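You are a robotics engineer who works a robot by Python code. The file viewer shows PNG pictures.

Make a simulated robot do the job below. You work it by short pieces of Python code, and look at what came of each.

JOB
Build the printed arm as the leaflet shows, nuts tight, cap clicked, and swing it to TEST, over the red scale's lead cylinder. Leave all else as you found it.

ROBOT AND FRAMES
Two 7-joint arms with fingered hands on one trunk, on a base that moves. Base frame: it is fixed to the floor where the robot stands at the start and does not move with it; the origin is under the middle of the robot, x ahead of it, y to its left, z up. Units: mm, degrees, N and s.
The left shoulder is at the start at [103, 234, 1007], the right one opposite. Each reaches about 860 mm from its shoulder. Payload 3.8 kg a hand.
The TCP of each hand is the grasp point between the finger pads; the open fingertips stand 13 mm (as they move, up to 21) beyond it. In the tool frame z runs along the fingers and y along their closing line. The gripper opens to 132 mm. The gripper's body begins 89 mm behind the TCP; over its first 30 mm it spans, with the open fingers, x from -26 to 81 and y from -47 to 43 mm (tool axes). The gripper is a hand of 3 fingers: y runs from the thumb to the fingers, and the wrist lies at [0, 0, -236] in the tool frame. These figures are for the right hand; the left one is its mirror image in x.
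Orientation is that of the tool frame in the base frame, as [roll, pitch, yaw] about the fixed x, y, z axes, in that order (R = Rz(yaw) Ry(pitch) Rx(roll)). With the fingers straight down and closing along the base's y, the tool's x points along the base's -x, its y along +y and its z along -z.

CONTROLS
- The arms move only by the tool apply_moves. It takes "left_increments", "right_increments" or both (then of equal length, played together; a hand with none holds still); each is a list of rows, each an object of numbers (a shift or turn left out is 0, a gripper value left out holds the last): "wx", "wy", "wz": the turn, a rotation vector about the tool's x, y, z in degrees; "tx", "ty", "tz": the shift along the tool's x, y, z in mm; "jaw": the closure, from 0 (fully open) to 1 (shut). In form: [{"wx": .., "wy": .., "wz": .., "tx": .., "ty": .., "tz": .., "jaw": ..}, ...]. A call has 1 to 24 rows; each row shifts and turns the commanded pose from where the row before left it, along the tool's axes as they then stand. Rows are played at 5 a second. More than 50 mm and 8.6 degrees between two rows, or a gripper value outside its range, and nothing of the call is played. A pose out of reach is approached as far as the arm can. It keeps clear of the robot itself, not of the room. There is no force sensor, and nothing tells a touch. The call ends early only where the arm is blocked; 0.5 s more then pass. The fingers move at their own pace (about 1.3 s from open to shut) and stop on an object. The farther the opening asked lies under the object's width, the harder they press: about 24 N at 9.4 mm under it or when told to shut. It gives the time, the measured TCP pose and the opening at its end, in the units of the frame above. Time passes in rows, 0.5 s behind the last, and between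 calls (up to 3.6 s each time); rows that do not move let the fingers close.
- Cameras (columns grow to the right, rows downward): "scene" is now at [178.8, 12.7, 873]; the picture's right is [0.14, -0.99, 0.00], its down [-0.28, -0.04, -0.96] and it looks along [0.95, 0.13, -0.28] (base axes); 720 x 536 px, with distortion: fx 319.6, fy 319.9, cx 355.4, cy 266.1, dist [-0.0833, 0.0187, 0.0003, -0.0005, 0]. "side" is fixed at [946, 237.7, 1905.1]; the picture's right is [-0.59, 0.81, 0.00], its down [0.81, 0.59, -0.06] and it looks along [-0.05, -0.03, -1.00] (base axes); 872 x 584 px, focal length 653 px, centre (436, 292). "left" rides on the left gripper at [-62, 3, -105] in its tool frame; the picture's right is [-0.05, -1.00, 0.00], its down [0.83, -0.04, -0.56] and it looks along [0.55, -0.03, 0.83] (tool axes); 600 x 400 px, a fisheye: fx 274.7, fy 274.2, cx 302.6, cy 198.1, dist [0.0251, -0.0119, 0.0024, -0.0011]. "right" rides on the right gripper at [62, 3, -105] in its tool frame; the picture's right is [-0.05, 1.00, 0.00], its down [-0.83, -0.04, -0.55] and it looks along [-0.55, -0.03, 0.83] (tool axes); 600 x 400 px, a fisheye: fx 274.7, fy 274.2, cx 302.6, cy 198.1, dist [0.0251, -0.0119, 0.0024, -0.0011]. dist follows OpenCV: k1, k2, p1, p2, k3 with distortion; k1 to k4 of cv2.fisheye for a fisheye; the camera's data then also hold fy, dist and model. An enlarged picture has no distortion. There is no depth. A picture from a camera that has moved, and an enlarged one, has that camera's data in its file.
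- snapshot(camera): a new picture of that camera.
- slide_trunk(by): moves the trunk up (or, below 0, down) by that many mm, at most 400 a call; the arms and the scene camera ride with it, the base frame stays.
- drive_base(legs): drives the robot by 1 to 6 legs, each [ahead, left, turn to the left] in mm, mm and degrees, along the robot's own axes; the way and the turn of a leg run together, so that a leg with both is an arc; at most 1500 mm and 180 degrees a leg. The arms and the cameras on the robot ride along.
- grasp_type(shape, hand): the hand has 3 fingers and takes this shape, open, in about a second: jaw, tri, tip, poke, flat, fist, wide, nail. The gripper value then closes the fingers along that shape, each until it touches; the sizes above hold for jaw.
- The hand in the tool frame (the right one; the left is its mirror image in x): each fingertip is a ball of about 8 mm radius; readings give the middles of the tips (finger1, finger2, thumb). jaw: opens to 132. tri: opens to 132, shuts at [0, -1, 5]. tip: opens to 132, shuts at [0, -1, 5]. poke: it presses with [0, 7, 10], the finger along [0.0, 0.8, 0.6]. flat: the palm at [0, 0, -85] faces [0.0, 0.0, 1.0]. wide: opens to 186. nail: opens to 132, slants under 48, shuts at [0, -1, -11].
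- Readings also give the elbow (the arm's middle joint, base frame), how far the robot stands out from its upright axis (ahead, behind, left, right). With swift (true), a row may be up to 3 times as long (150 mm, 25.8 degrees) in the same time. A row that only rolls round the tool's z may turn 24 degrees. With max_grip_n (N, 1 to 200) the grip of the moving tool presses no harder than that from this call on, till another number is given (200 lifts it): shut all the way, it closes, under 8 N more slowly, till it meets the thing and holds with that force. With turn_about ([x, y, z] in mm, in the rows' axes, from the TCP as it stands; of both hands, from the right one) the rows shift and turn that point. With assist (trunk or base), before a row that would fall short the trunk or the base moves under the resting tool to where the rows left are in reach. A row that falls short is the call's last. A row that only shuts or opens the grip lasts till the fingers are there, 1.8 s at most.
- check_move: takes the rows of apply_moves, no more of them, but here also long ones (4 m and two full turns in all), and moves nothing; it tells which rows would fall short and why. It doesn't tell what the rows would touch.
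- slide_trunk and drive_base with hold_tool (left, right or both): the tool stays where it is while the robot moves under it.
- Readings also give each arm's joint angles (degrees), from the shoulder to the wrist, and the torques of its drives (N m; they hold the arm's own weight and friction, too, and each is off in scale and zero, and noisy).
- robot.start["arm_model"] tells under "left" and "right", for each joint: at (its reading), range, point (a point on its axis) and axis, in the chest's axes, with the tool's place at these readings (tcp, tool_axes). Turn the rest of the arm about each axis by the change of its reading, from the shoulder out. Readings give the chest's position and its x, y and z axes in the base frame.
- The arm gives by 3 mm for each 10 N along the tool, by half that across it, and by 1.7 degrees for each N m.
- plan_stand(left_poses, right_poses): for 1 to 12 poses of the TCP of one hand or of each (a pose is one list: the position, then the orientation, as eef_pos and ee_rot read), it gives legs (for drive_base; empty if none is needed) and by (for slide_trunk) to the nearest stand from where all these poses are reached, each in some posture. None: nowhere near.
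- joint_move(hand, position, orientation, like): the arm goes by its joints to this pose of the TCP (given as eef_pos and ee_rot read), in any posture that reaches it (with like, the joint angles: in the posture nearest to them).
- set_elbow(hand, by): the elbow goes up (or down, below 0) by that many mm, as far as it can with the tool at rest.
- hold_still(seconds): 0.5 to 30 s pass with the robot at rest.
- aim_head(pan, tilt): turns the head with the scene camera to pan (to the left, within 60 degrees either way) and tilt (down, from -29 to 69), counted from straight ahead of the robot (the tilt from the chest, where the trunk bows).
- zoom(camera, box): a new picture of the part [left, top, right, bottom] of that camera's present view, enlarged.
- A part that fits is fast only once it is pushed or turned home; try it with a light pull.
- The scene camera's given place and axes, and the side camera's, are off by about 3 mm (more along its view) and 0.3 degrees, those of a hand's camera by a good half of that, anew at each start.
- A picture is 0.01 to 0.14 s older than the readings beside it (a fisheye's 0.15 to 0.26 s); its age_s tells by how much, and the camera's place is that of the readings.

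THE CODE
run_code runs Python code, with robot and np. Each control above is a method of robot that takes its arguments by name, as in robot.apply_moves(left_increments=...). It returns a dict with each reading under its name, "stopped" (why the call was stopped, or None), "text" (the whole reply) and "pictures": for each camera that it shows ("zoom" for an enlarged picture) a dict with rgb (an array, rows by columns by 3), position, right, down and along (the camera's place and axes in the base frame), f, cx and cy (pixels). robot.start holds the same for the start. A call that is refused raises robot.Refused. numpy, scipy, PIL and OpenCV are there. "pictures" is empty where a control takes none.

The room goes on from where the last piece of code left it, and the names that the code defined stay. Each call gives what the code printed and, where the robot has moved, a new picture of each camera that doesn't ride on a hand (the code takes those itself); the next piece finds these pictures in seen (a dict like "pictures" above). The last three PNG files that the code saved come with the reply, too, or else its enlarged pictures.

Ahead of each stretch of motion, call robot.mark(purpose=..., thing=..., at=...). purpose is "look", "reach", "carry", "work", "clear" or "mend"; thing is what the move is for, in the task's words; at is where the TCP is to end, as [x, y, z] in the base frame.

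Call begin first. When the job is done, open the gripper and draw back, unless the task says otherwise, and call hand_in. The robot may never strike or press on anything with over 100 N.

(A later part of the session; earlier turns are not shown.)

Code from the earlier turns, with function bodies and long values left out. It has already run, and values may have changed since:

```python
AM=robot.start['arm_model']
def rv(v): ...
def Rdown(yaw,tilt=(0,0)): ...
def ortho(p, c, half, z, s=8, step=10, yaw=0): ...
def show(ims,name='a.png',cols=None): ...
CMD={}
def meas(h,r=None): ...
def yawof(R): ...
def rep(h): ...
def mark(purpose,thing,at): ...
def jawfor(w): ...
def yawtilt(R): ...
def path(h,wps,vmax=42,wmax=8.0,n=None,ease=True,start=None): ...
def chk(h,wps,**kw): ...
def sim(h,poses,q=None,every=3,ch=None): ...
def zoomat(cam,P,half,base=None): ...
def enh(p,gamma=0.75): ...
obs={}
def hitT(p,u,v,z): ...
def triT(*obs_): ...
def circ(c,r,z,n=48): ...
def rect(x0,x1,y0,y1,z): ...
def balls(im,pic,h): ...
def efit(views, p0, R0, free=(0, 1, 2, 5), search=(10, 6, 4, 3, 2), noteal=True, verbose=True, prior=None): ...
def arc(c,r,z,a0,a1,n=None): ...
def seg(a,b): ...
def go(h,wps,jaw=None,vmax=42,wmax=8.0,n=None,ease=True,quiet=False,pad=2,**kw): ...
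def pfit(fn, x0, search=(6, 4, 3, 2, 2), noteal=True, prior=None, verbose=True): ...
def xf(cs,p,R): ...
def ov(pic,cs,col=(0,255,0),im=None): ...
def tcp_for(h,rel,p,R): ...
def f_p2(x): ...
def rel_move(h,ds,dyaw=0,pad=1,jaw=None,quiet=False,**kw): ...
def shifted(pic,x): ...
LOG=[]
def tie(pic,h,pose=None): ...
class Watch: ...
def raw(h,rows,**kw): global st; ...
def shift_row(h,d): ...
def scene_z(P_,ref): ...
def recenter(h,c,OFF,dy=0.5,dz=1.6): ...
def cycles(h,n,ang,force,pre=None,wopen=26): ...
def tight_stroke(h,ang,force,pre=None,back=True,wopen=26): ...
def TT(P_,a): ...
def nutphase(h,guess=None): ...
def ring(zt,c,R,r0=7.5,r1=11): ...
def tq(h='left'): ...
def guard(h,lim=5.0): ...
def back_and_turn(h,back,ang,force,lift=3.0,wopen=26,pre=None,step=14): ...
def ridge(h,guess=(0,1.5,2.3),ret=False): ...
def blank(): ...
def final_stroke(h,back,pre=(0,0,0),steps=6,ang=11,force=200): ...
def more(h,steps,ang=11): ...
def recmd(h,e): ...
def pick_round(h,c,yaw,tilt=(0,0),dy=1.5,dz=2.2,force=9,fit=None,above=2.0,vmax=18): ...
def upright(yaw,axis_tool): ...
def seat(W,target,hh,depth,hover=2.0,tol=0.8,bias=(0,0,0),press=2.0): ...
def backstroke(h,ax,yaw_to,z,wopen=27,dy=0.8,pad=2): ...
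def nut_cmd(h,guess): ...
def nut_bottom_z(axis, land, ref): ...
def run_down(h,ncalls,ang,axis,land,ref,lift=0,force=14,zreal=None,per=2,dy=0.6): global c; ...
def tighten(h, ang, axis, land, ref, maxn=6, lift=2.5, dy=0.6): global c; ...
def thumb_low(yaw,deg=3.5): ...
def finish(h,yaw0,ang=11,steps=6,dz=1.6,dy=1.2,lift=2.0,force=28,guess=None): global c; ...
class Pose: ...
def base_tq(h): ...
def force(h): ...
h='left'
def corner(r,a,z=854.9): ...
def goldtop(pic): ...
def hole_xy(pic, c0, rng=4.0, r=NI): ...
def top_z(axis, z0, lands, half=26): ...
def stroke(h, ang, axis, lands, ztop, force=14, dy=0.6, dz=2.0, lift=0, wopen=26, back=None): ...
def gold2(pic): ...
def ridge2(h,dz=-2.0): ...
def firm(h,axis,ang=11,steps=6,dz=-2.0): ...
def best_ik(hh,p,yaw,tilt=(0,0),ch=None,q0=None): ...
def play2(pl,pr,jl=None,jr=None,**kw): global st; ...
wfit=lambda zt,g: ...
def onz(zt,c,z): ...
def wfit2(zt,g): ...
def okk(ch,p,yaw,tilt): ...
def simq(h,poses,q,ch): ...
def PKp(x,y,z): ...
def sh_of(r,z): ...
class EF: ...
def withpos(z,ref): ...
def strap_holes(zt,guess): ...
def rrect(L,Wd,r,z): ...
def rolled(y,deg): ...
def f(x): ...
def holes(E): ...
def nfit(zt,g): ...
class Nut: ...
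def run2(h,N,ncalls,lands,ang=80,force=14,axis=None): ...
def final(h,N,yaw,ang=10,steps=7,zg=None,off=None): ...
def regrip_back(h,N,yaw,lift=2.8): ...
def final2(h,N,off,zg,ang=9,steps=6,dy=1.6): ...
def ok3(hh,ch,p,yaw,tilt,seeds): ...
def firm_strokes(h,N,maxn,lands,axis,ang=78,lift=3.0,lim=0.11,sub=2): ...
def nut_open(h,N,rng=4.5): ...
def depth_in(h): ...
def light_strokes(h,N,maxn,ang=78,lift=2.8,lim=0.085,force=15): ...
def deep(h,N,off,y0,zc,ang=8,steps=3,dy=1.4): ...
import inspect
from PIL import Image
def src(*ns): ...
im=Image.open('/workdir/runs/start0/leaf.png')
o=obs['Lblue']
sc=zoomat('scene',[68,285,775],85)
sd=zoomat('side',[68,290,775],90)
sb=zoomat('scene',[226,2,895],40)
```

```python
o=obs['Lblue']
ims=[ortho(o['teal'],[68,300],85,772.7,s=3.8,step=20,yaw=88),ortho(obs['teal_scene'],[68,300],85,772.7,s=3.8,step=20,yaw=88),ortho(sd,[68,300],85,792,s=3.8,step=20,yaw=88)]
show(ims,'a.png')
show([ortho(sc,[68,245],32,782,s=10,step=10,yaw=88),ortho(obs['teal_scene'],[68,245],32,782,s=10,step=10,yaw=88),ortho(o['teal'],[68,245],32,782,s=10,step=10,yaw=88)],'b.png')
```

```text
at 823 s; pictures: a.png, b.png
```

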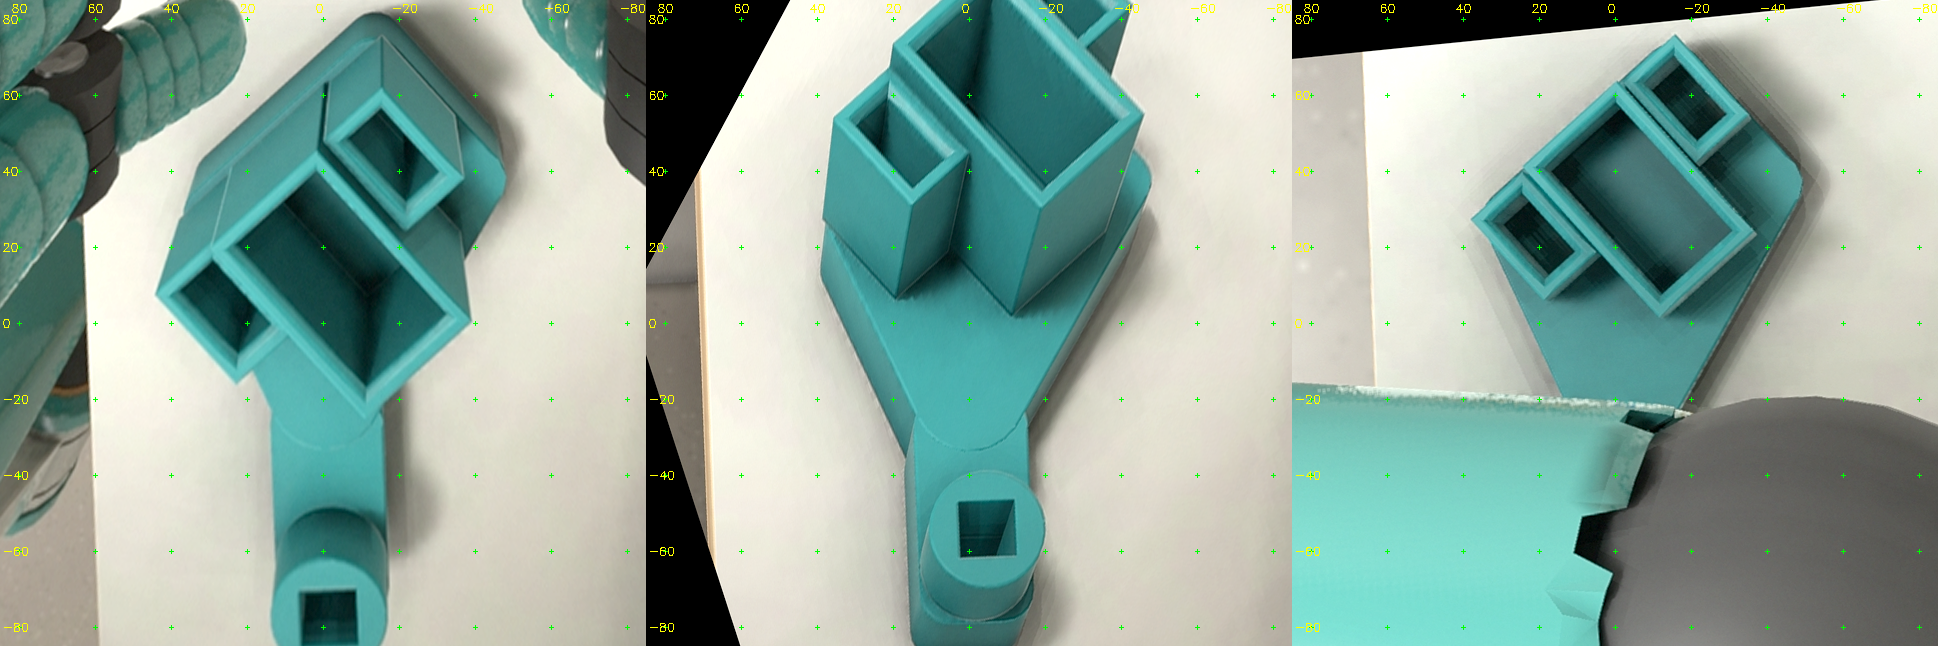

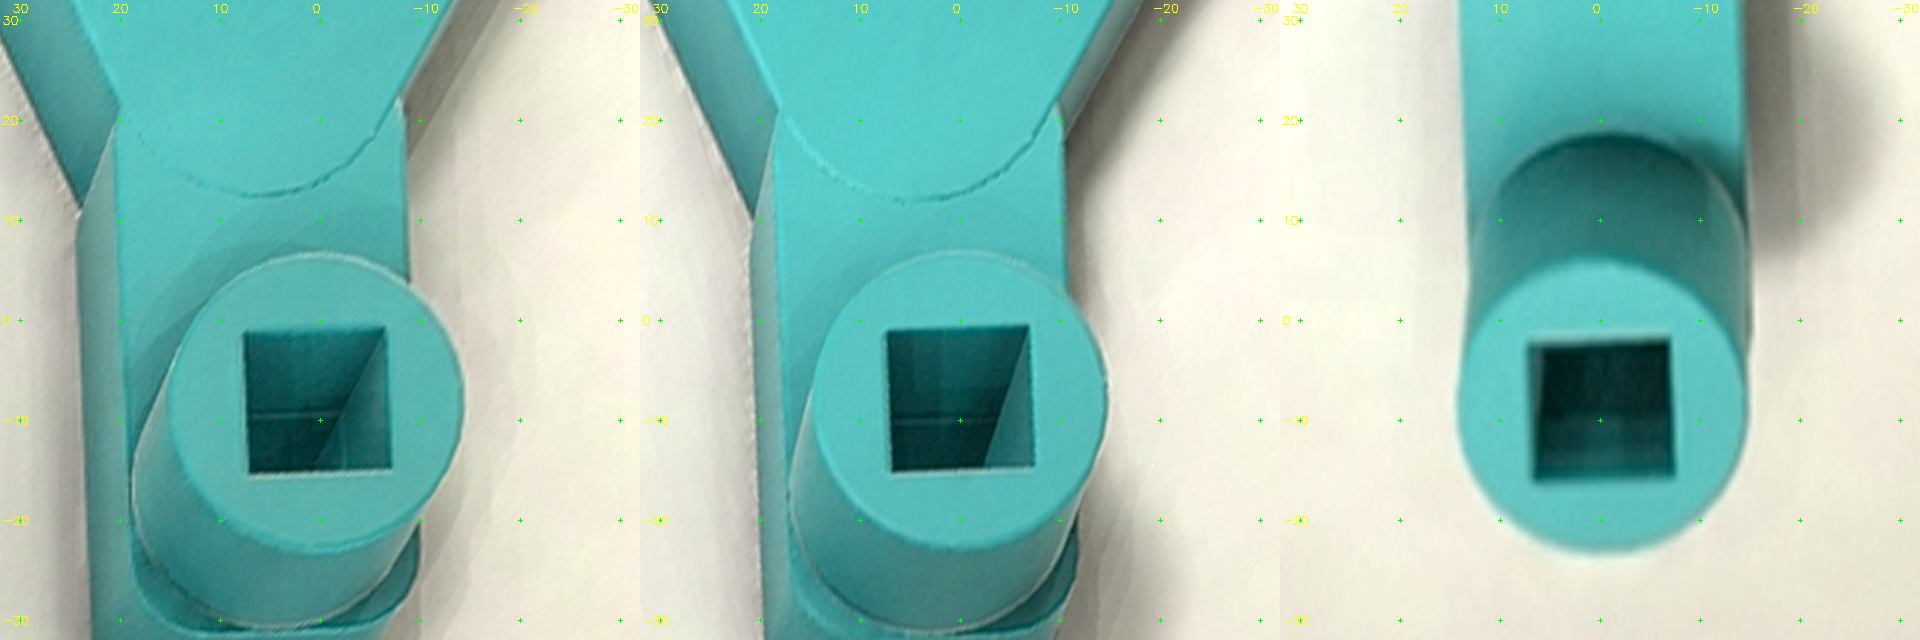

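```python
o=obs['Lblue']; P1=o['teal']; P2=obs['teal_scene']
def hubcs(a=7.15,rh=14.6,zh=21.3): return [rect(-a,a,-a,a,zh),circ((0,0),rh,zh)]
def neckcs(w=14.6,zt=11.8): return [seg((16,w,zt),(36,w,zt)),seg((16,-w,zt),(36,-w,zt))]
R40=rv([0,0,40.])
def f1(x):
    p=np.array([x[0],x[1],760.7]); R=rv([0,0,x[2]])
    cs=xf(hubcs(x[3],x[4],x[5])+neckcs(x[6],x[7]),p,R)
    return [(P2,cs),(shifted(sc,x[8:10]),cs),(shifted(P1,x[10:12]),xf(hubcs(x[3],x[4],x[5])+[seg((16,x[6],x[7]),(36,x[6],x[7]))],p,R))]
x=pfit(f1,[67.8,236.8,89.8,7.15,14.7,21.3,14.6,11.8,0,0,0,0],search=(6,4,3,2),noteal=False,prior=[0]*8+[.3]*4)
xt=x.copy()
def pk(c,L,Wd,z): return rect(c[0]-L,c[0]+L,c[1]-Wd,c[1]+Wd,z)
# corners by triangulation
def tr(a,b_): 
    X,e=triT((P1,a),(P2,b_)); q=(rv([0,0,xt[2]+40]).T@(X-[xt[0],xt[1],760.7])); return q.round(1),e
for a,b_ in [((251,217),(116,263)),((326,166),(150,189)),((424,256),(333,140)),((354,319),(313,208)),((213,238),(102,318)),((271,281),(217,285)),((365,128),(176,152)),((424,180),(273,128))]:
    print(tr(a,b_))
show([ov(p_,c_) for p_,c_ in f1(x)[:2]],'a.png')
```

```text
pfit [ 65.55 230.89  90.18   6.99  14.52  27.68  14.76  17.39   1.18  -1.4   -2.6    8.67] n 827 med 0.23
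(array([ 97.6, -56.5,  34.7]), array([0.91, 0.91]))
(array([ 97.5, -89.6,  34.5]), array([1.64, 1.64]))
(array([ 44.9, -88.8,  34.5]), array([0.18, 0.18]))
(array([ 41.1, -51.5,  39.1]), array([1.16, 1.16]))
(array([ 97.5, -37. ,  31.5]), array([0.53, 0.53]))
(array([ 68.7, -36.5,  31.3]), array([0.23, 0.23]))
(array([  97.9, -108.4,   32.1]), array([0.05, 0.05]))
(array([  69.2, -108.8,   31.3]), array([0.1, 0.1]))
at 823 s; pictures: a.png
```

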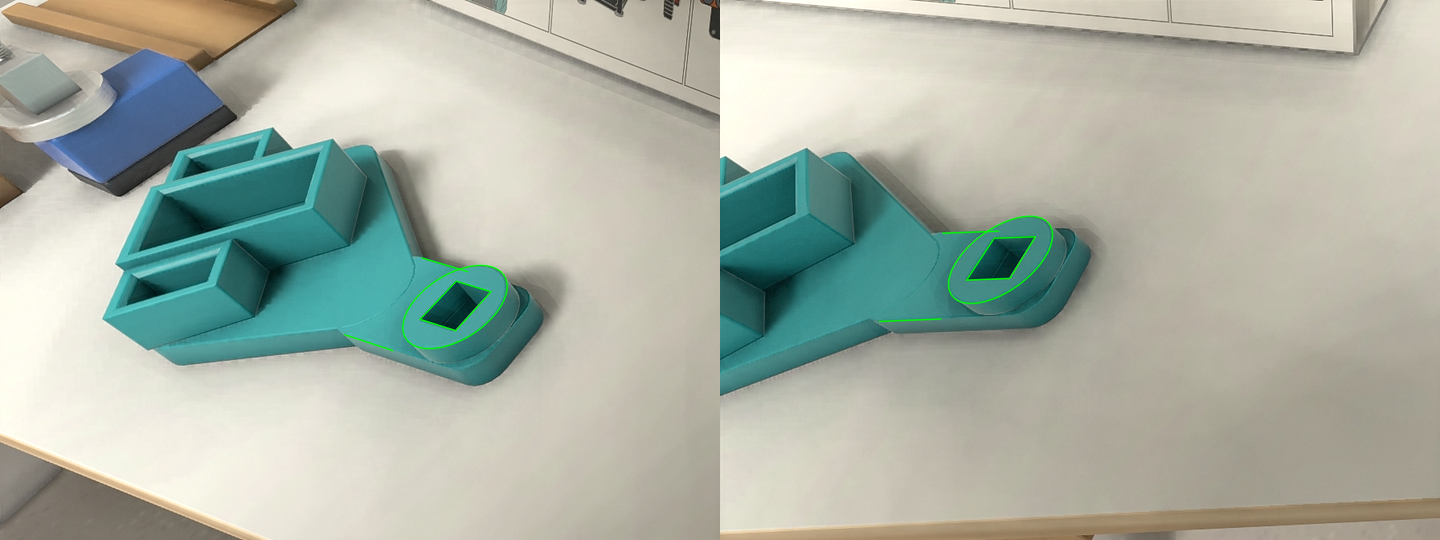

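```python
def pocketcs(c=(68.5,-67),L=26.85,Wd=16.7,z=34,sx=80,sl=14.3,sy=26.6,sw=9.8,zs=31.3):
    return xf([pk(c,L,Wd,z),pk((sx,c[1]+sy),sl,sw,zs),pk((sx,c[1]-sy),sl,sw,zs)],np.zeros(3),R40)
def f1(x):
    p=np.array([x[0],x[1],760.7]); R=rv([0,0,x[2]])
    pc=pocketcs(x[8:10],x[10],x[11],x[12],x[13],x[14],x[15],x[16],x[17])
    cs=xf(hubcs(x[3],x[4],x[5])+neckcs(x[6],x[7])+pc[:1],p,R)
    return [(P2,cs+xf([pc[1][1:3],pc[1][2:4],pc[1][3:5],pc[2][:3],pc[2][3:]],p,R)),(shifted(sc,x[18:20]),cs),(shifted(P1,x[20:22]),xf(hubcs(x[3],x[4],x[5])+[seg((16,x[6],x[7]),(36,x[6],x[7]))]+pc,p,R)),(shifted(sd,x[22:24]),xf(pc,p,R))]
x0=[67.8,236.8,90.1,7.15,14.8,21.3,14.8,11.8, 68.3,-67.4,26.6,16.6,34,80.2,14.3,26.3,9.8,31.3, 0,0,0,0,0,0]
x=pfit(f1,x0,search=(5,4,3,2,2),noteal=False,prior=[0]*5+[30,0,30]+[0]*4+[20]+[0]*5+[.3,.3,3,3,.1,.1])
xt=x.copy(); V=f1(x)
show([ov(*V[0]),ov(*V[2]),ov(*V[3])[:,150:700]],'a.png',cols=2)
```

```text
pfit [ 66.61 234.    90.15   7.07  14.68  24.42  14.91  13.84  68.27 -66.62  26.48  16.76  37.14  79.64  14.17  26.45   9.63  34.06   0.44  -0.81  -1.48   3.91
   1.81  -3.37] n 2398 med 0.25
at 823 s; pictures: a.png
```

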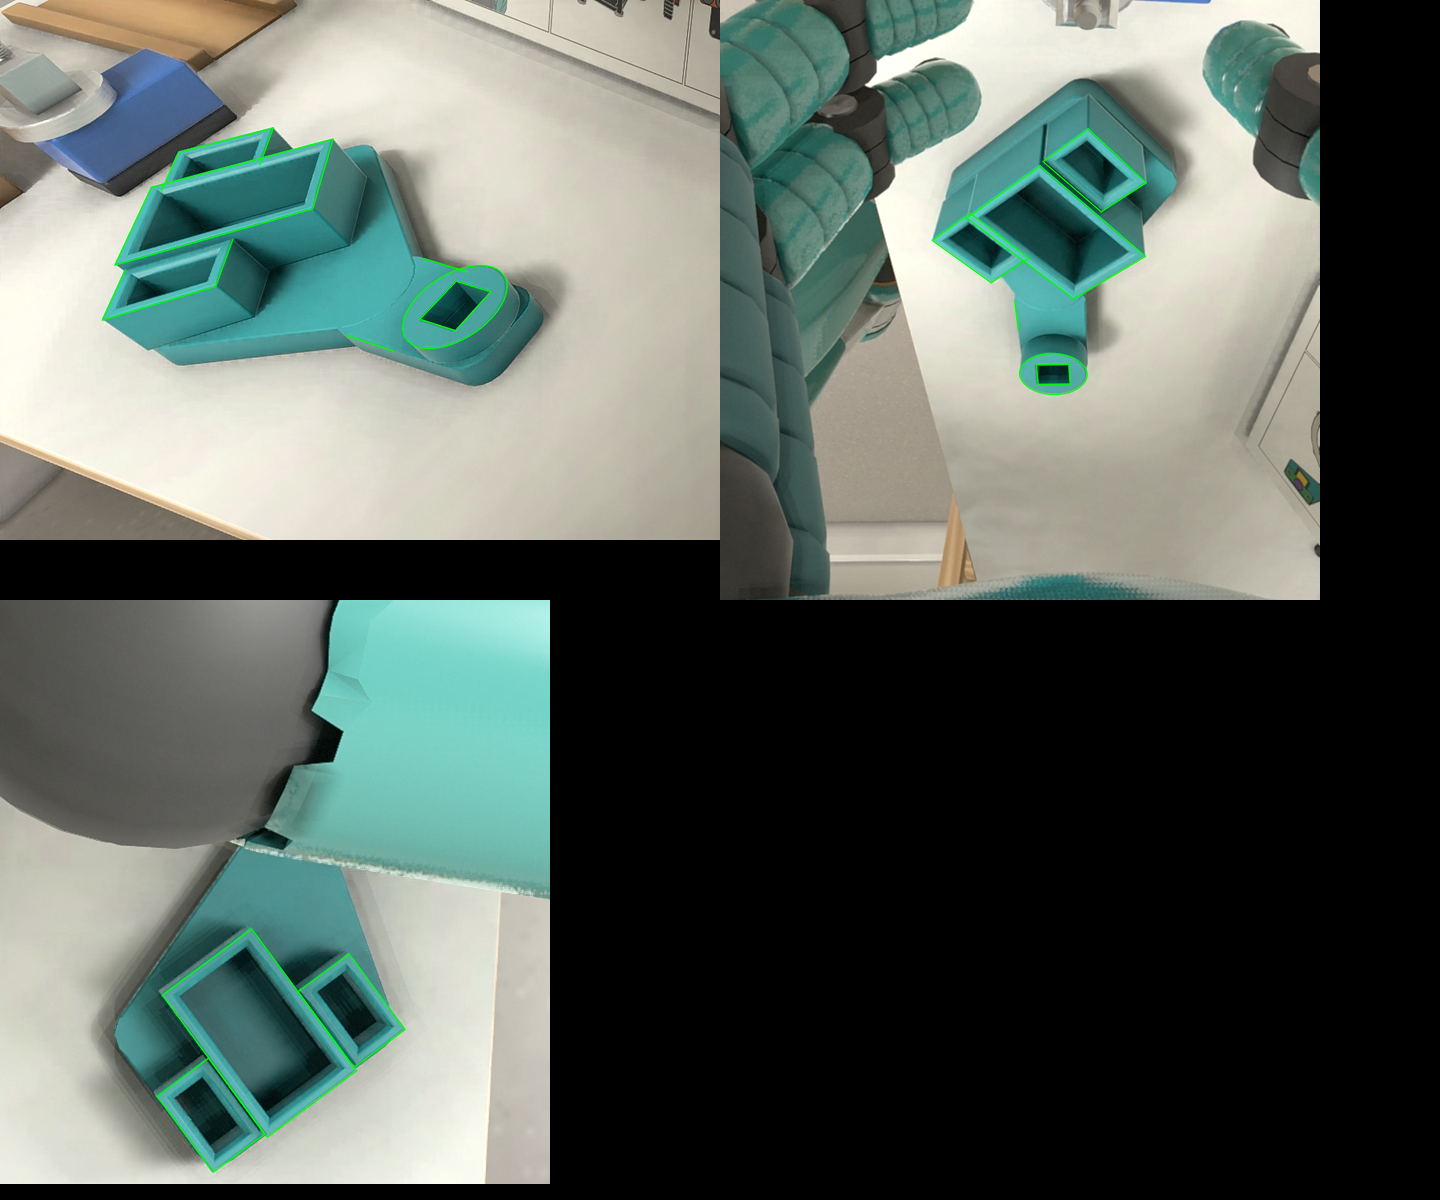

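```python
TM=dict(a=7.1,rh=14.7,zh=21.5,w=14.9,zt=11.2)
TH=hubcs(7.1,14.7,21.5); TN=neckcs(14.9,11.2); TP=pocketcs((68.4,-66.8),26.55,16.75,34.2,79.8,14.2,26.5,9.65,31.1)
for L in LOG:
    if L['c1'][2]<790 and L['h']=='left': print(round(L['t']),L['c1'].round(1),L['m1'].round(1),np.round(yawtilt(L['poses'][-1][1])[0]),yawtilt(L['poses'][-1][1])[1].round(1))
wps=[(CMD[h][0]+[0,0,16],24,(0,0)),([250,14,945],18,(0,0)),([150,110,925],-35,(0,0)),([70,255,850],-86,(0,0)),([67.8,266,815],-90,thumb_low(-90,2))]
poses,y=path(h,wps); print(len(poses)); q=sim(h,poses,every=2)
blank()
```

```text
44 [461.  162.3 757.5] [460.2 158.6 758. ] -18.0 [0. 0.]
46 [461.  162.3 781.5] [458.7 161.  781.2] -18.0 [0. 0.]
59 [163.2  33.  774.1] [161.   33.  774.7] -15.0 [0. 0.]
62 [165.8  32.3 774.1] [165.9  31.4 774.8] -15.0 [0. 0.]
195 [458.5 463.5 778.4] [457.8 462.1 778.2] 45.0 [0. 5.]
339 [ 95.   54.  774.2] [ 97.2  53.1 775.5] -92.0 [-0.1 -2. ]
359 [481.5 571.5 780.7] [481.9 573.2 779.4] 150.0 [-3.  3.]
443 [480.4 299.1 780.2] [478.  300.2 779.5] 150.0 [0. 3.]
462 [  63.7 -163.7  778.6] [  62.5 -164.8  780. ] -0.0 [0. 0.]
508 [458.2 221.2 772. ] [459.3 220.9 772.2] -12.0 [0. 0.]
509 [459.1 219.2 757.4] [459.9 219.1 756.7] -12.0 [0. 0.]
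512 [459.1 219.2 781.4] [458.6 219.5 780.6] -12.0 [0. 0.]
514 [459.1 219.2 770.4] [459.2 219.7 770.1] -12.0 [0. 0.]
516 [459.  217.9 755.2] [460.3 218.5 757.5] -12.0 [0. 0.]
516 [459.4 218.2 754.4] [460.3 218.  757.6] -12.0 [ 2.3 -0.5]
519 [459.4 218.2 772.4] [460.3 219.  773.2] -12.0 [ 2.3 -0.5]
536 [ 96.7 -98.  778.2] [ 99.9 -95.2 776.5] -48.0 [ 1.3 -1.5]
666 [ 33.7 -93.3 777. ] [ 32.2 -93.5 779.6] 47.0 [1.4 1.5]
17
0 [260.   6. 923.] [ 112.   34. -110.   80.  -64.   63.   -1.] 0.0 elb [ 125.  242. 1284.] clr 189.0
2 [233.  28. 944.] [ 114.   41. -109.   91.  -67.   63.  -10.] 0.0 elb [ 118.  274. 1306.] clr 202.0
4 [204.  53. 940.] [ 114.   46. -109.  101.  -71.   61.  -20.] 0.0 elb [ 113.  304. 1312.] clr 203.0
6 [175.  82. 933.] [ 114.   51. -110.  110.  -76.   59.  -30.] 0.0 elb [ 105.  334. 1314.] clr 207.0
8 [147. 113. 924.] [ 113.   57. -111.  119.  -81.   58.  -42.] 0.0 elb [  95.  365. 1314.] clr 217.0
10 [121. 153. 912.] [ 112.   64. -114.  127.  -87.   57.  -54.] 0.0 elb [  79.  401. 1311.] clr 233.0
12 [ 95. 198. 894.] [ 110.   71. -118.  134.  -94.   55.  -69.] 0.0 elb [  57.  439. 1303.] clr 253.0
14 [ 74. 244. 863.] [ 106.   78. -125.  138. -104.   52.  -85.] 0.0 elb [  35.  472. 1288.] clr 268.0
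16 [ 68. 266. 815.] [  98.   77. -128.  136. -119.   48.  -87.] 0.0 elb [  38.  479. 1260.] clr 276.0
at 823 s; pictures: a.png
```

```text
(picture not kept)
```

```python
print(AM[h]['range'])
mark('clear','nut on the second strap',CMD[h][0]+[0,0,10])
raw(h,[dict(jaw=jawfor(27),tz=-1.0),dict(tz=-4.0)],max_grip_n=200)
mark('reach','teal forearm',[67.8,266,774.5])
wps=[(CMD[h][0]+[0,0,16],24,(0,0)),([252,12,945],18,(0,0)),([150,110,925],-35,(0,0)),([72,255,850],-86,(0,0)),([67.8,266,806],-90,thumb_low(-90,2))]
chk(h,wps)
go(h,wps,jaw=[None,None,None,jawfor(35),jawfor(42),jawfor(50)],pad=3)
zt=tie(zoomat(h,[68,275,778],70),h,CMD[h])
p,R=efit([(zt,TH+TN+TP[:1])],[67.8,236.6,760.7],rv([0,0,90.1]),free=(0,1,5),search=(14,9,6,4,2),noteal=False)
show([balls(ov(zt,xf(TH+TN+TP,p,R)),zt,h)],'a.png'); print(CMD[h][0],meas(h)[0])
```

```text
[[-66.0, 170.0], [-23.0, 147.0], [-147.0, 147.0], [2.0, 144.0], [-164.0, 164.0], [-115.0, 115.0], [-172.0, 172.0]]
17 every row is in reach
left fingertips at the last pose, as now bent (base frame): [[889.0, 266.0, 801.0], [910.0, 278.0, 802.0], [877.0, 307.0, 801.0]]
left p [ 68.4 265.8 804.1] yaw -90.0 zax [ 0.04 -0.   -1.  ] err [ 0.6 -0.2 -1.9] [-0.1 -0.1  0. ] w 50.8 t 828.0 stopped None
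   q [95.6, 76.8, -126.1, 135.0, -120.3, 48.1, -86.6] elb [  40.  478. 1251.] tips [[-13.2, 32.8, 5.3], [11.8, 33.4, 5.6], [0.2, -33.6, 4.1]]
fit [ 67.47 237.49 760.7 ] yaw 89.50 tilt [0. 0.] n 453 / 530 med 0.44
[ 67.8 266.  806. ] [ 68.43 265.77 804.1 ]
at 828 s; pictures: scene, side, a.png
```

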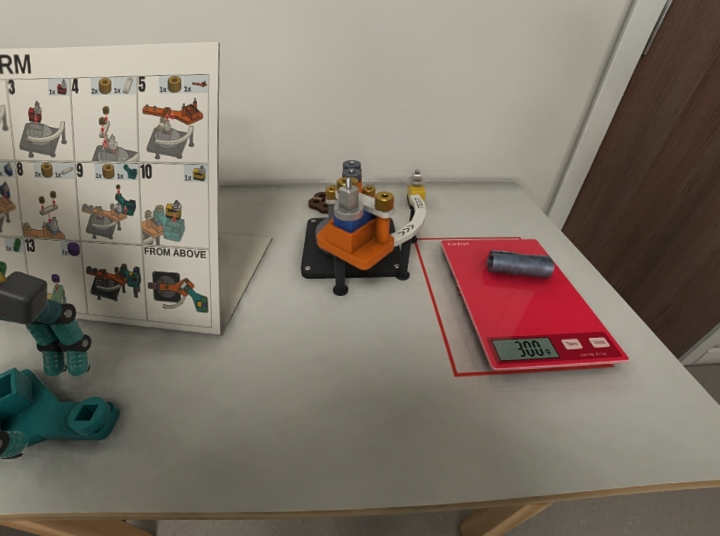

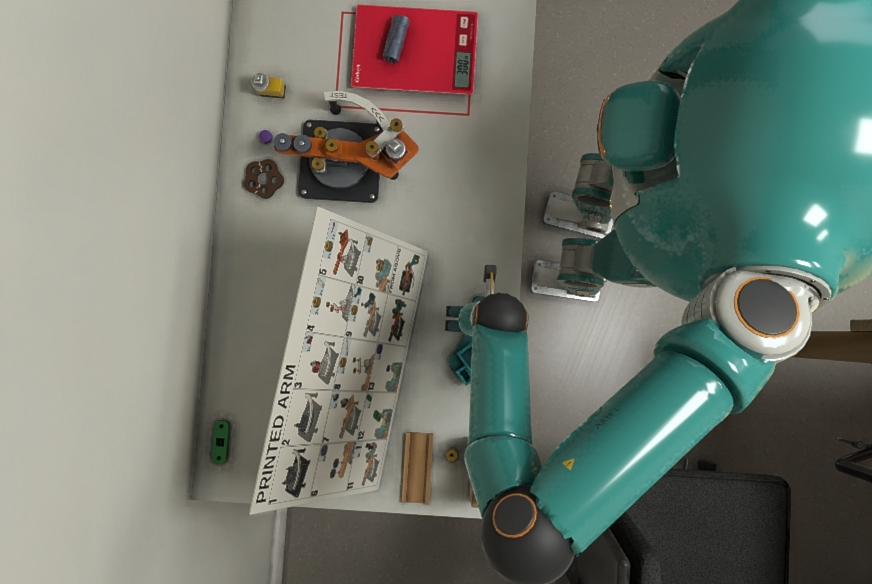

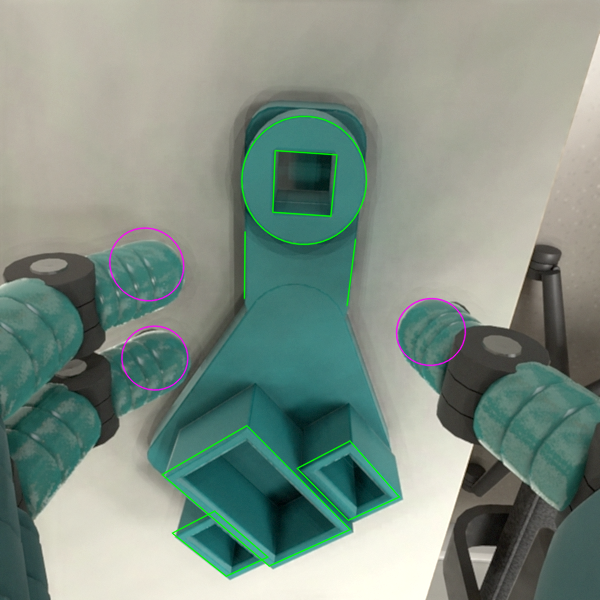

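```python
p,R=efit([(zt,TH+TN+TP[:1])],p+[0,0,1.5],R,free=(0,1,2,5),search=(8,6,4,2),noteal=False)
yw=yawof(R@Rdown(0)); tg=p+R@np.array([24,0,0]); tg[2]=774.8; print(tg,yw)
go(h,[([tg[0],tg[1],790],yw-180,thumb_low(-90,2)),(tg,yw-180,thumb_low(-90,2))],vmax=14,jaw=[jawfor(44)],pad=1)
raw(h,[dict(jaw=1.0),dict(tz=0.0)],max_grip_n=24); rep(h)
z0=tie(zoomat(h,[68,268,778],62),h,CMD[h]); p0,R0=efit([(z0,TH+TP[:1])],p-[0,0,1],R,free=range(6),search=(14,9,6,4,2),noteal=False)
rel_move(h,[(0,0,5),(0,0,9),(0,0,12)],pad=2)
z1=tie(zoomat(h,[68,268,804],62),h,CMD[h]); p1,R1=efit([(z1,TH+TP[:1])],p0+[0,0,26],R0,free=range(6),search=(14,9,6,4,2),noteal=False)
show([ov(z0,xf(TH+TP[:1],p0,R0)),ov(z1,xf(TH+TP[:1],p1,R1))],'a.png')
```

```text
fit [ 67.43 237.08 762.34] yaw 90.05 tilt [0. 0.] n 530 / 530 med 0.35
[ 67.41 261.08 774.8 ] 90.05317781171624
left p [ 68.4 261.6 774.9] yaw -90.0 zax [ 0.04 -0.   -1.  ] err [1.  0.5 0.1] [-0.2 -0.1 -0. ] w 42.7 t 829.1 stopped None
   q [90.4, 72.9, -125.0, 131.7, -124.7, 46.8, -83.3] elb [  51.  468. 1229.] tips [[-12.3, 29.4, 5.6], [12.1, 29.1, 5.2], [0.1, -30.9, 4.3]]
left p [ 67.9 260.8 775. ] yaw -90.1 zax [ 0.04 -0.   -1.  ] err [ 0.5 -0.3  0.2] [ 0.  -0.  -0.1] w 25.3 t 830.7 stopped None
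   q [90.3, 72.8, -125.0, 131.7, -124.8, 46.9, -83.1] elb [  50.  470. 1225.] tips [[-11.9, 17.5, 4.8], [12.4, 18.6, 5.2], [0.3, -23.1, 4.0]]
fit [ 65.09 236.36 760.76] yaw 88.64 tilt [ 0.38 -0.11] n 468 / 472 med 0.17
left p [ 68.1 259.2 799.8] yaw -90.2 zax [ 0.04 -0.   -1.  ] err [ 0.7 -1.8 -1. ] [-0.2 -0.1 -0.2] w 25.3 t 831.8 stopped None
   q [94.7, 75.0, -125.9, 134.3, -121.1, 47.8, -85.0] elb [  46.  474. 1245.] tips [[-11.9, 17.5, 4.8], [12.4, 18.6, 5.2], [0.3, -23.1, 4.0]]
fit [ 65.11 236.23 787.22] yaw 88.63 tilt [-0.73  0.03] n 468 / 472 med 0.26
at 832 s; pictures: scene, side, a.png
```

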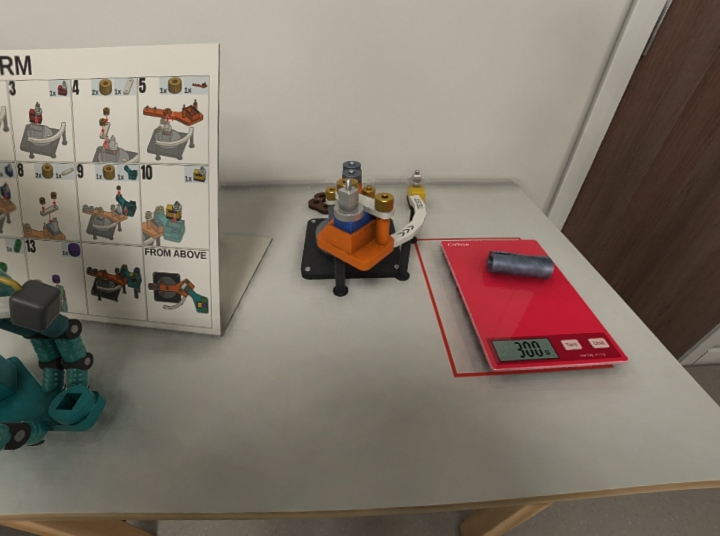

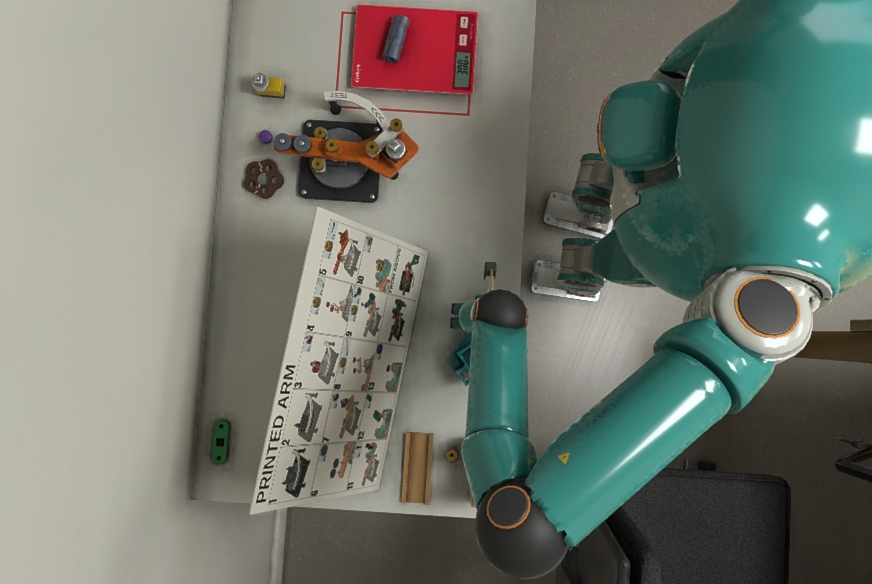

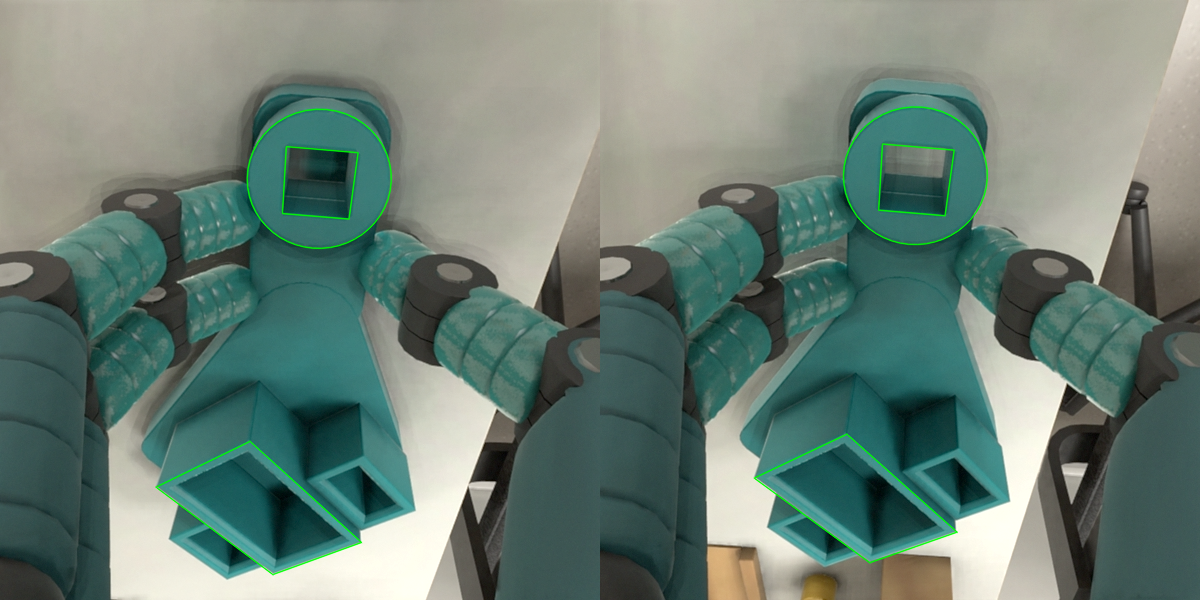

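```python
relT=(CMD[h][1].T@(p1-CMD[h][0]),CMD[h][1].T@R1); print(relT[0])
s_pre=zoomat('scene',[226,2,895],48); sd_pre=zoomat('side',[240,-5,890],70)
SB=np.array([226.0,2.7,917.5]); nd=137.8; u=np.array([np.cos(np.radians(nd)),np.sin(np.radians(nd)),0])
w1=tcp_for(h,relT,SB+22*u+[0,0,8.5],rv([0,0,nd])); print(w1)
mark('carry','teal forearm',tcp_for(h,relT,[226,2.7,884.9],rv([0,0,nd]))[0])
wps=[([74,250,840],-87,w1[2]),([125,130,925],-58,w1[2]),(w1[0]+25*u+[0,0,2],w1[1],w1[2]),w1]
poses=chk(h,wps,vmax=32); sim(h,poses,every=3)
go(h,wps,vmax=32,pad=3)
zl=zoomat(h,[228,0,905],52); zs=zoomat('scene',[222,6,915],52)
show([enh(zl),enh(zs)],'a.png'); show([enh(s_pre),enh(sd_pre)],'b.png')
```

```text
[-24.85  -2.8   13.5 ]
(array([192.53,  35.35, 939.9 ]), np.float64(-40.79444712734151), array([ 2.01, -0.78]))
11 every row is in reach
left fingertips at the last pose, as now bent (base frame): [[777.0, 46.0, 935.0], [781.0, 69.0, 935.0], [738.0, 64.0, 935.0]]
0 [ 70. 258. 818.] [  98.   75. -125.  135. -116.   50.  -86.] 0.0 elb [  46.  471. 1258.] clr 270.0
3 [ 94. 202. 889.] [ 108.   70. -117.  134.  -97.   57.  -75.] 0.0 elb [  61.  437. 1297.] clr 254.0
6 [129. 122. 927.] [ 113.   58. -110.  123.  -83.   61.  -57.] 0.0 elb [  92.  370. 1315.] clr 236.0
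9 [182.  45. 941.] [ 113.   45. -106.  104.  -74.   64.  -48.] 0.0 elb [ 114.  297. 1309.] clr 225.0
10 [193.  35. 940.] [ 113.   43. -105.  101.  -74.   65.  -50.] 0.0 elb [ 117.  288. 1304.] clr 222.0
left p [194.5  36.6 941.6] yaw -40.6 zax [ 0.01  0.04 -1.  ] err [2.  1.2 1.7] [0.1 0.  0.2] w 25.3 t 834.7 stopped None
   q [112.6, 42.9, -105.5, 99.9, -73.3, 65.0, -50.4] elb [ 112.  286. 1303.] tips [[-11.9, 17.5, 4.8], [12.4, 18.6, 5.2], [-0.2, -22.5, 3.2]]
at 835 s; pictures: scene, side, a.png, b.png
```

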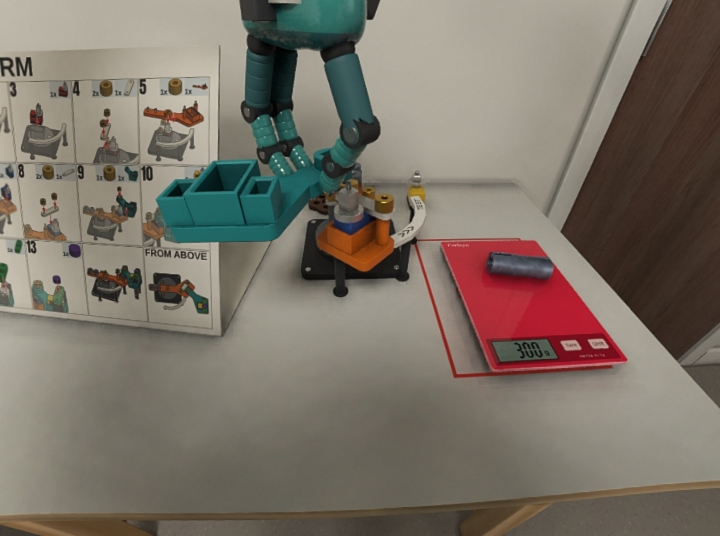

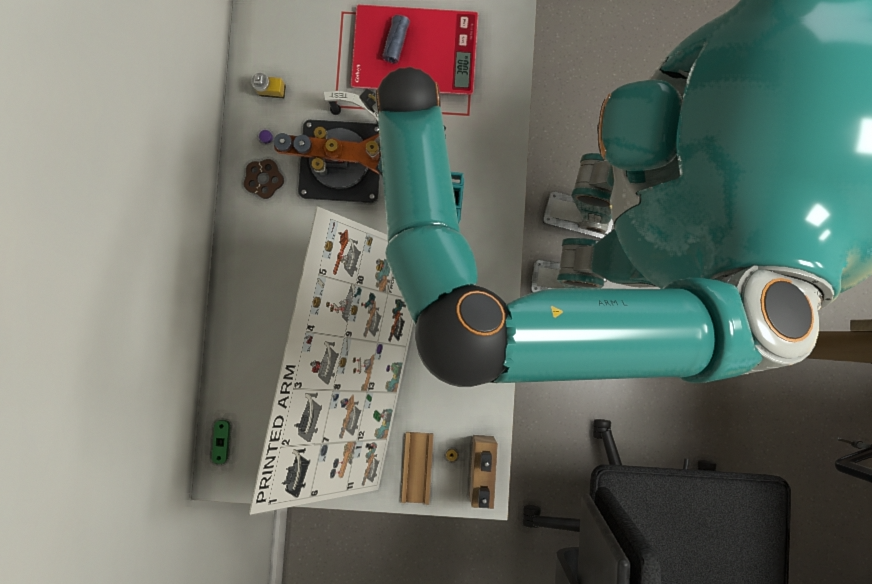

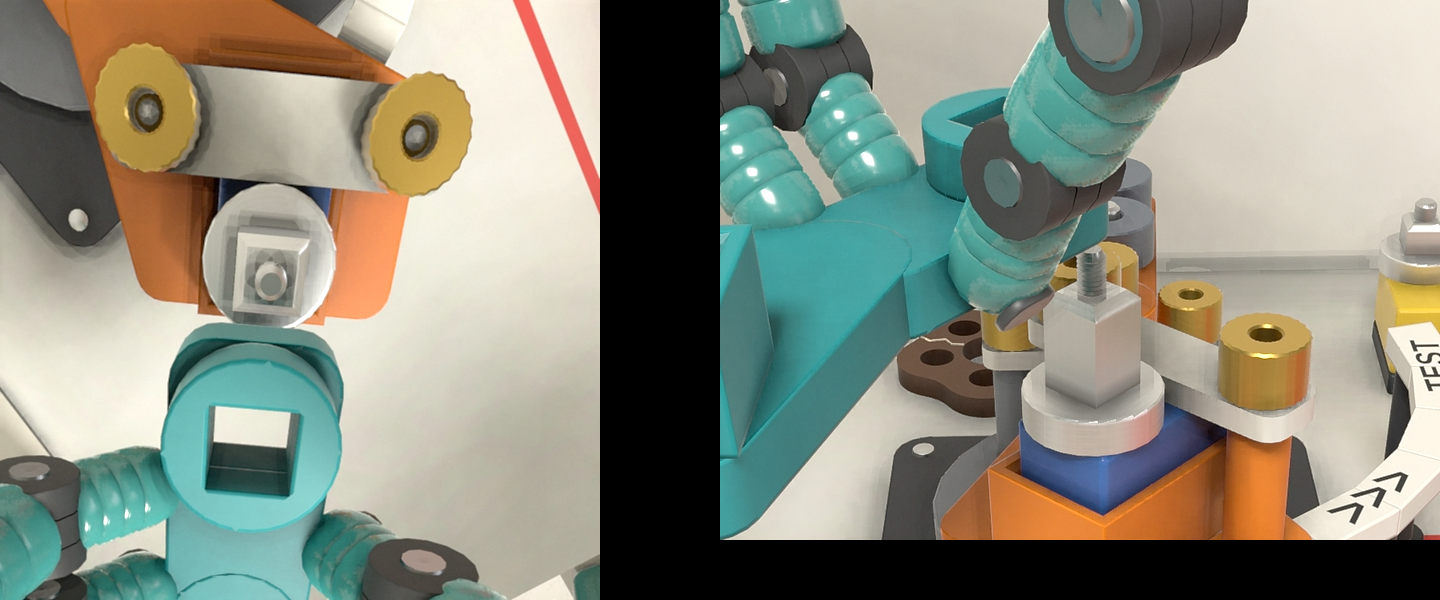

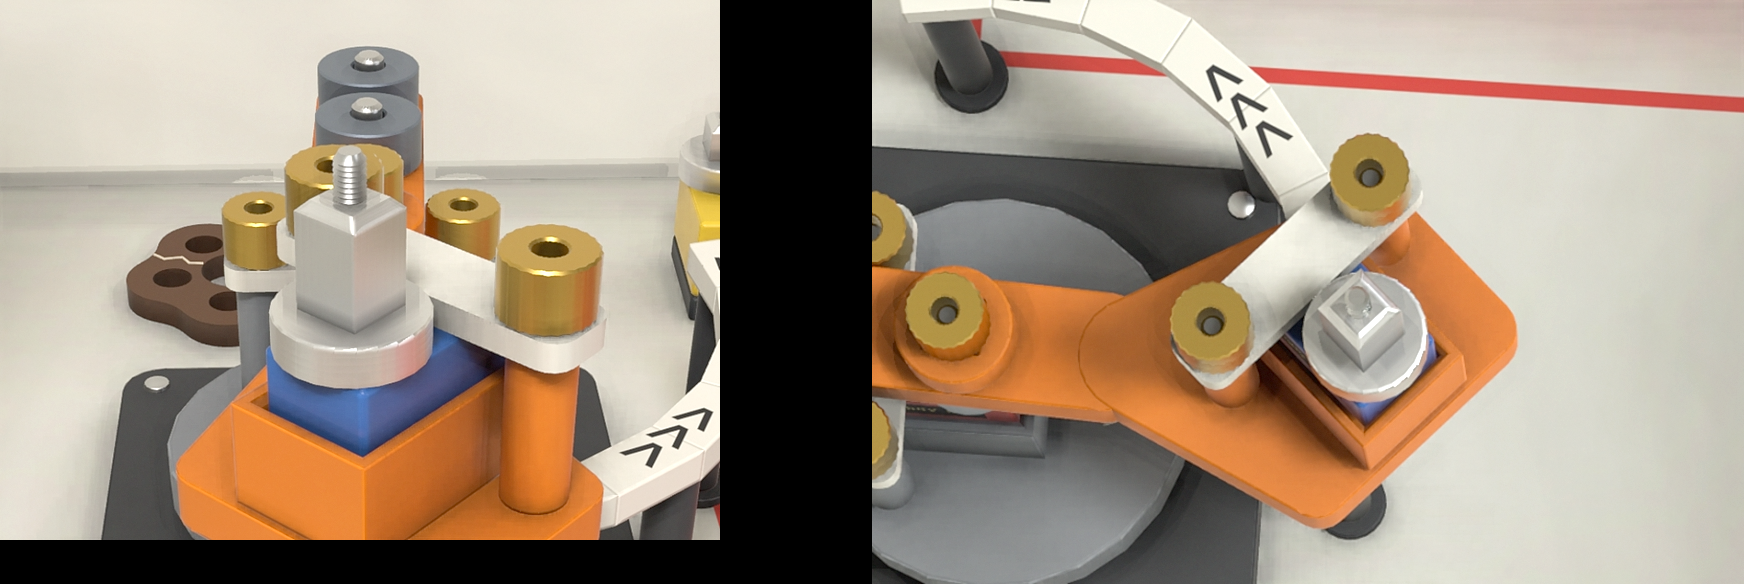

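```python
N2,e=triT((zl,(421,134)),(zs,(546,332))); print('os2',N2,e)
St,e=triT((zl,(270,285)),(zs,(372,247))); print('stud',St,e)
def f2(x):
    # shaft x,y,ztop(square),yaw,a ; nut2 xyz ; nut1 xy ; scene shift ; disc z, r ; chamfer
    R=rv([0,0,x[3]]); p=np.array([x[0],x[1],0]); a=x[4]; zc=x[2]-x[14]
    top=xf([rect(-a,a,-a,a,zc),rect(-a+x[14],a-x[14],-a+x[14],a-x[14],x[2])],p,R)
    n2=[circ(x[5:7],9.4,x[7]),circ(x[5:7],3.8,x[7])]; n1=[circ(x[8:10],9.4,x[7]),circ(x[8:10],3.8,x[7])]
    vert=xf([seg((a,-a,x[12]+2),(a,-a,zc-1)),seg((-a,a,x[12]+2),(-a,a,zc-1)),seg((a,a,x[12]),(a,-a,x[12])),seg((a,a,x[12]),(-a,a,x[12]))],p,R)
    return [(zl,top+n2+n1+[arc(x[:2],x[13],x[12],-150,70)]),(shifted(zs,x[10:12]),n2+vert+[arc(x[:2],x[13],x[12],80,280)])]
n1=hitT(zl,145,107,N2[2]); sb=hitT(zl,272,267,904.5); print(n1,sb)
x=pfit(f2,[sb[0],sb[1],N2[2]+7.2,137.8,6.8,*N2,n1[0],n1[1],0,0,N2[2]-13.5,14.0,1.5],search=(6,4,3,2,2),prior=[0,0,2,0,0,0,0,0,0,0,1,1,0,0,5]); xs=x.copy()
show([ov(*v) for v in f2(x)],'a.png')
```

```text
os2 [227.09 -31.57 898.98] [0.58 0.58]
stud [225.81   4.38 918.84] [0.76 0.76]
[262.02   7.6  898.98] [226.48   3.96 904.5 ]
pfit [225.91   4.93 900.3  138.1    7.08 226.9  -30.47 900.21 261.47   7.79  -1.26  -1.21 888.56  14.86   2.16] n 663 med 0.45
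at 835 s; pictures: a.png
```

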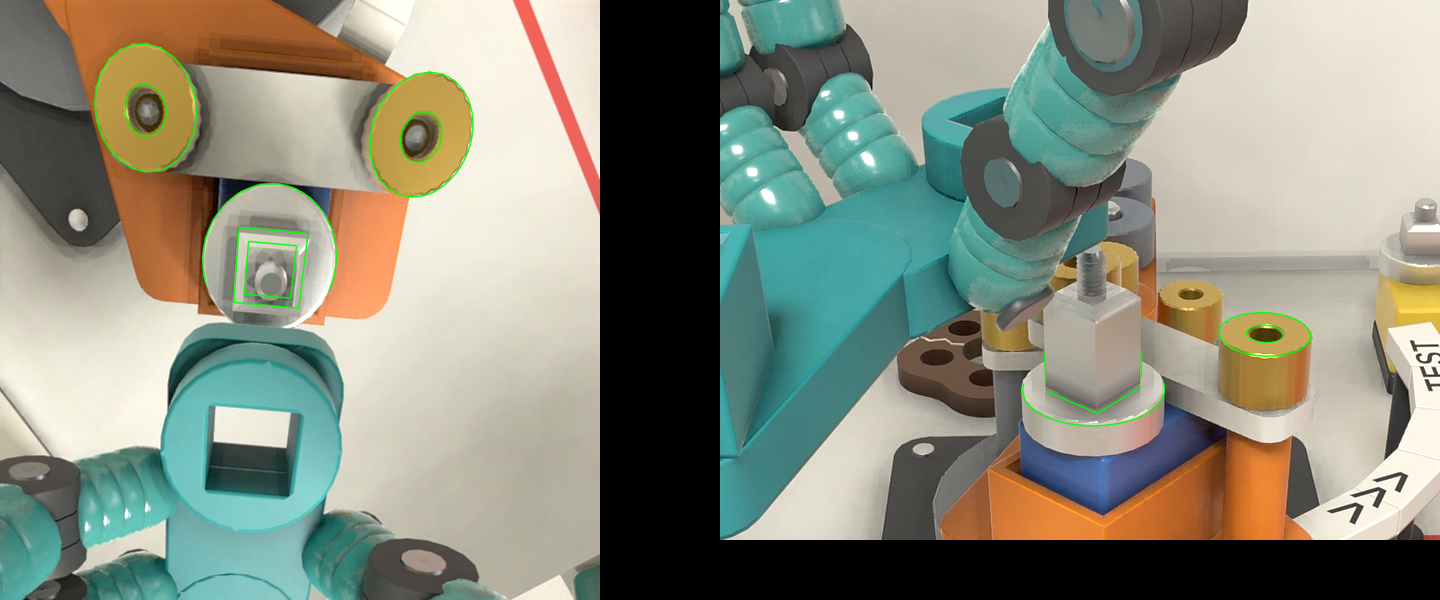

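```python
def f2(x):
    R=rv([0,0,x[3]]); p=np.array([x[0],x[1],0]); a=x[4]; zc=x[2]-x[14]; b_=a-x[14]
    top=xf([rect(-a,a,-a,a,zc),rect(-b_,b_,-b_,b_,x[2])],p,R)
    n2=[circ(x[5:7],9.4,x[7]),circ(x[5:7],3.8,x[7])]; n1=[circ(x[8:10],9.4,x[7]),circ(x[8:10],3.8,x[7])]
    vert=xf([seg((a,-a,x[12]+2),(a,-a,zc-1)),seg((-a,a,x[12]+2),(-a,a,zc-1)),seg((a,a,x[12]),(a,-a,x[12])),seg((a,a,x[12]),(-a,a,x[12])),seg((a,a,zc),(a,-a,zc)),seg((a,a,zc),(-a,a,zc))],p,R)
    return [(zl,top+n2+n1+[arc(x[:2],x[13],x[12],-150,70)]),(shifted(zs,x[10:12]),n2+vert+[arc(x[:2],x[13],x[12],80,280)])]
x0=xs.copy(); x0[2]=908.0; x0[4]=6.8; x0[14]=1.6
x=pfit(f2,x0,search=(5,4,3,2,2),prior=[0,0,2,0,0,0,0,0,0,0,1,1,0,0,8]); xs=x.copy()
pm,Rm_=meas(h); pe=pm+Rm_@relT[0]; Re=Rm_@relT[1]
p,R=efit([(zl,TH+TN)],pe,Re,free=(0,1,2,5),search=(8,5,3,2),noteal=False)
zl2=zoomat(h,pe+Re@np.array([50,0,25]),70); zs2=zoomat('scene',pe+Re@np.array([55,0,20]),75)
p,R=efit([(zl,TH),(zl2,TH+TP[:1])],p,R,free=range(6),search=(8,5,3,2),noteal=False)
pS,RS=efit([(shifted(zs2,[0,0]),[TP[0],TP[1]])],p,R,free=(1,2),search=(10,6,4,3,2),noteal=False)
V=f2(x); show([ov(zl,xf(TH,p,R),im=ov(*V[0])),ov(*V[1]),ov(zl2,xf(TH+TP,p,R)),ov(zs2,xf(TH+TP,p,R))],'a.png',cols=2)
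```

```text
pfit [225.76   4.98 910.1  137.98   7.01 226.84 -30.56 899.75 261.54   7.85  -1.3   -0.67 888.41  14.97   2.07] n 826 med 0.36
fit [210.7   19.99 925.68] yaw 138.53 tilt [0.1  0.01] n 234 / 282 med 0.45
fit [210.76  20.22 925.78] yaw 137.08 tilt [ 0.81 -0.21] n 612 / 696 med 0.49
fit [210.76  19.72 925.86] yaw 137.08 tilt [ 0.81 -0.21] n 342 / 386 med 0.78
at 835 s; pictures: a.png
```

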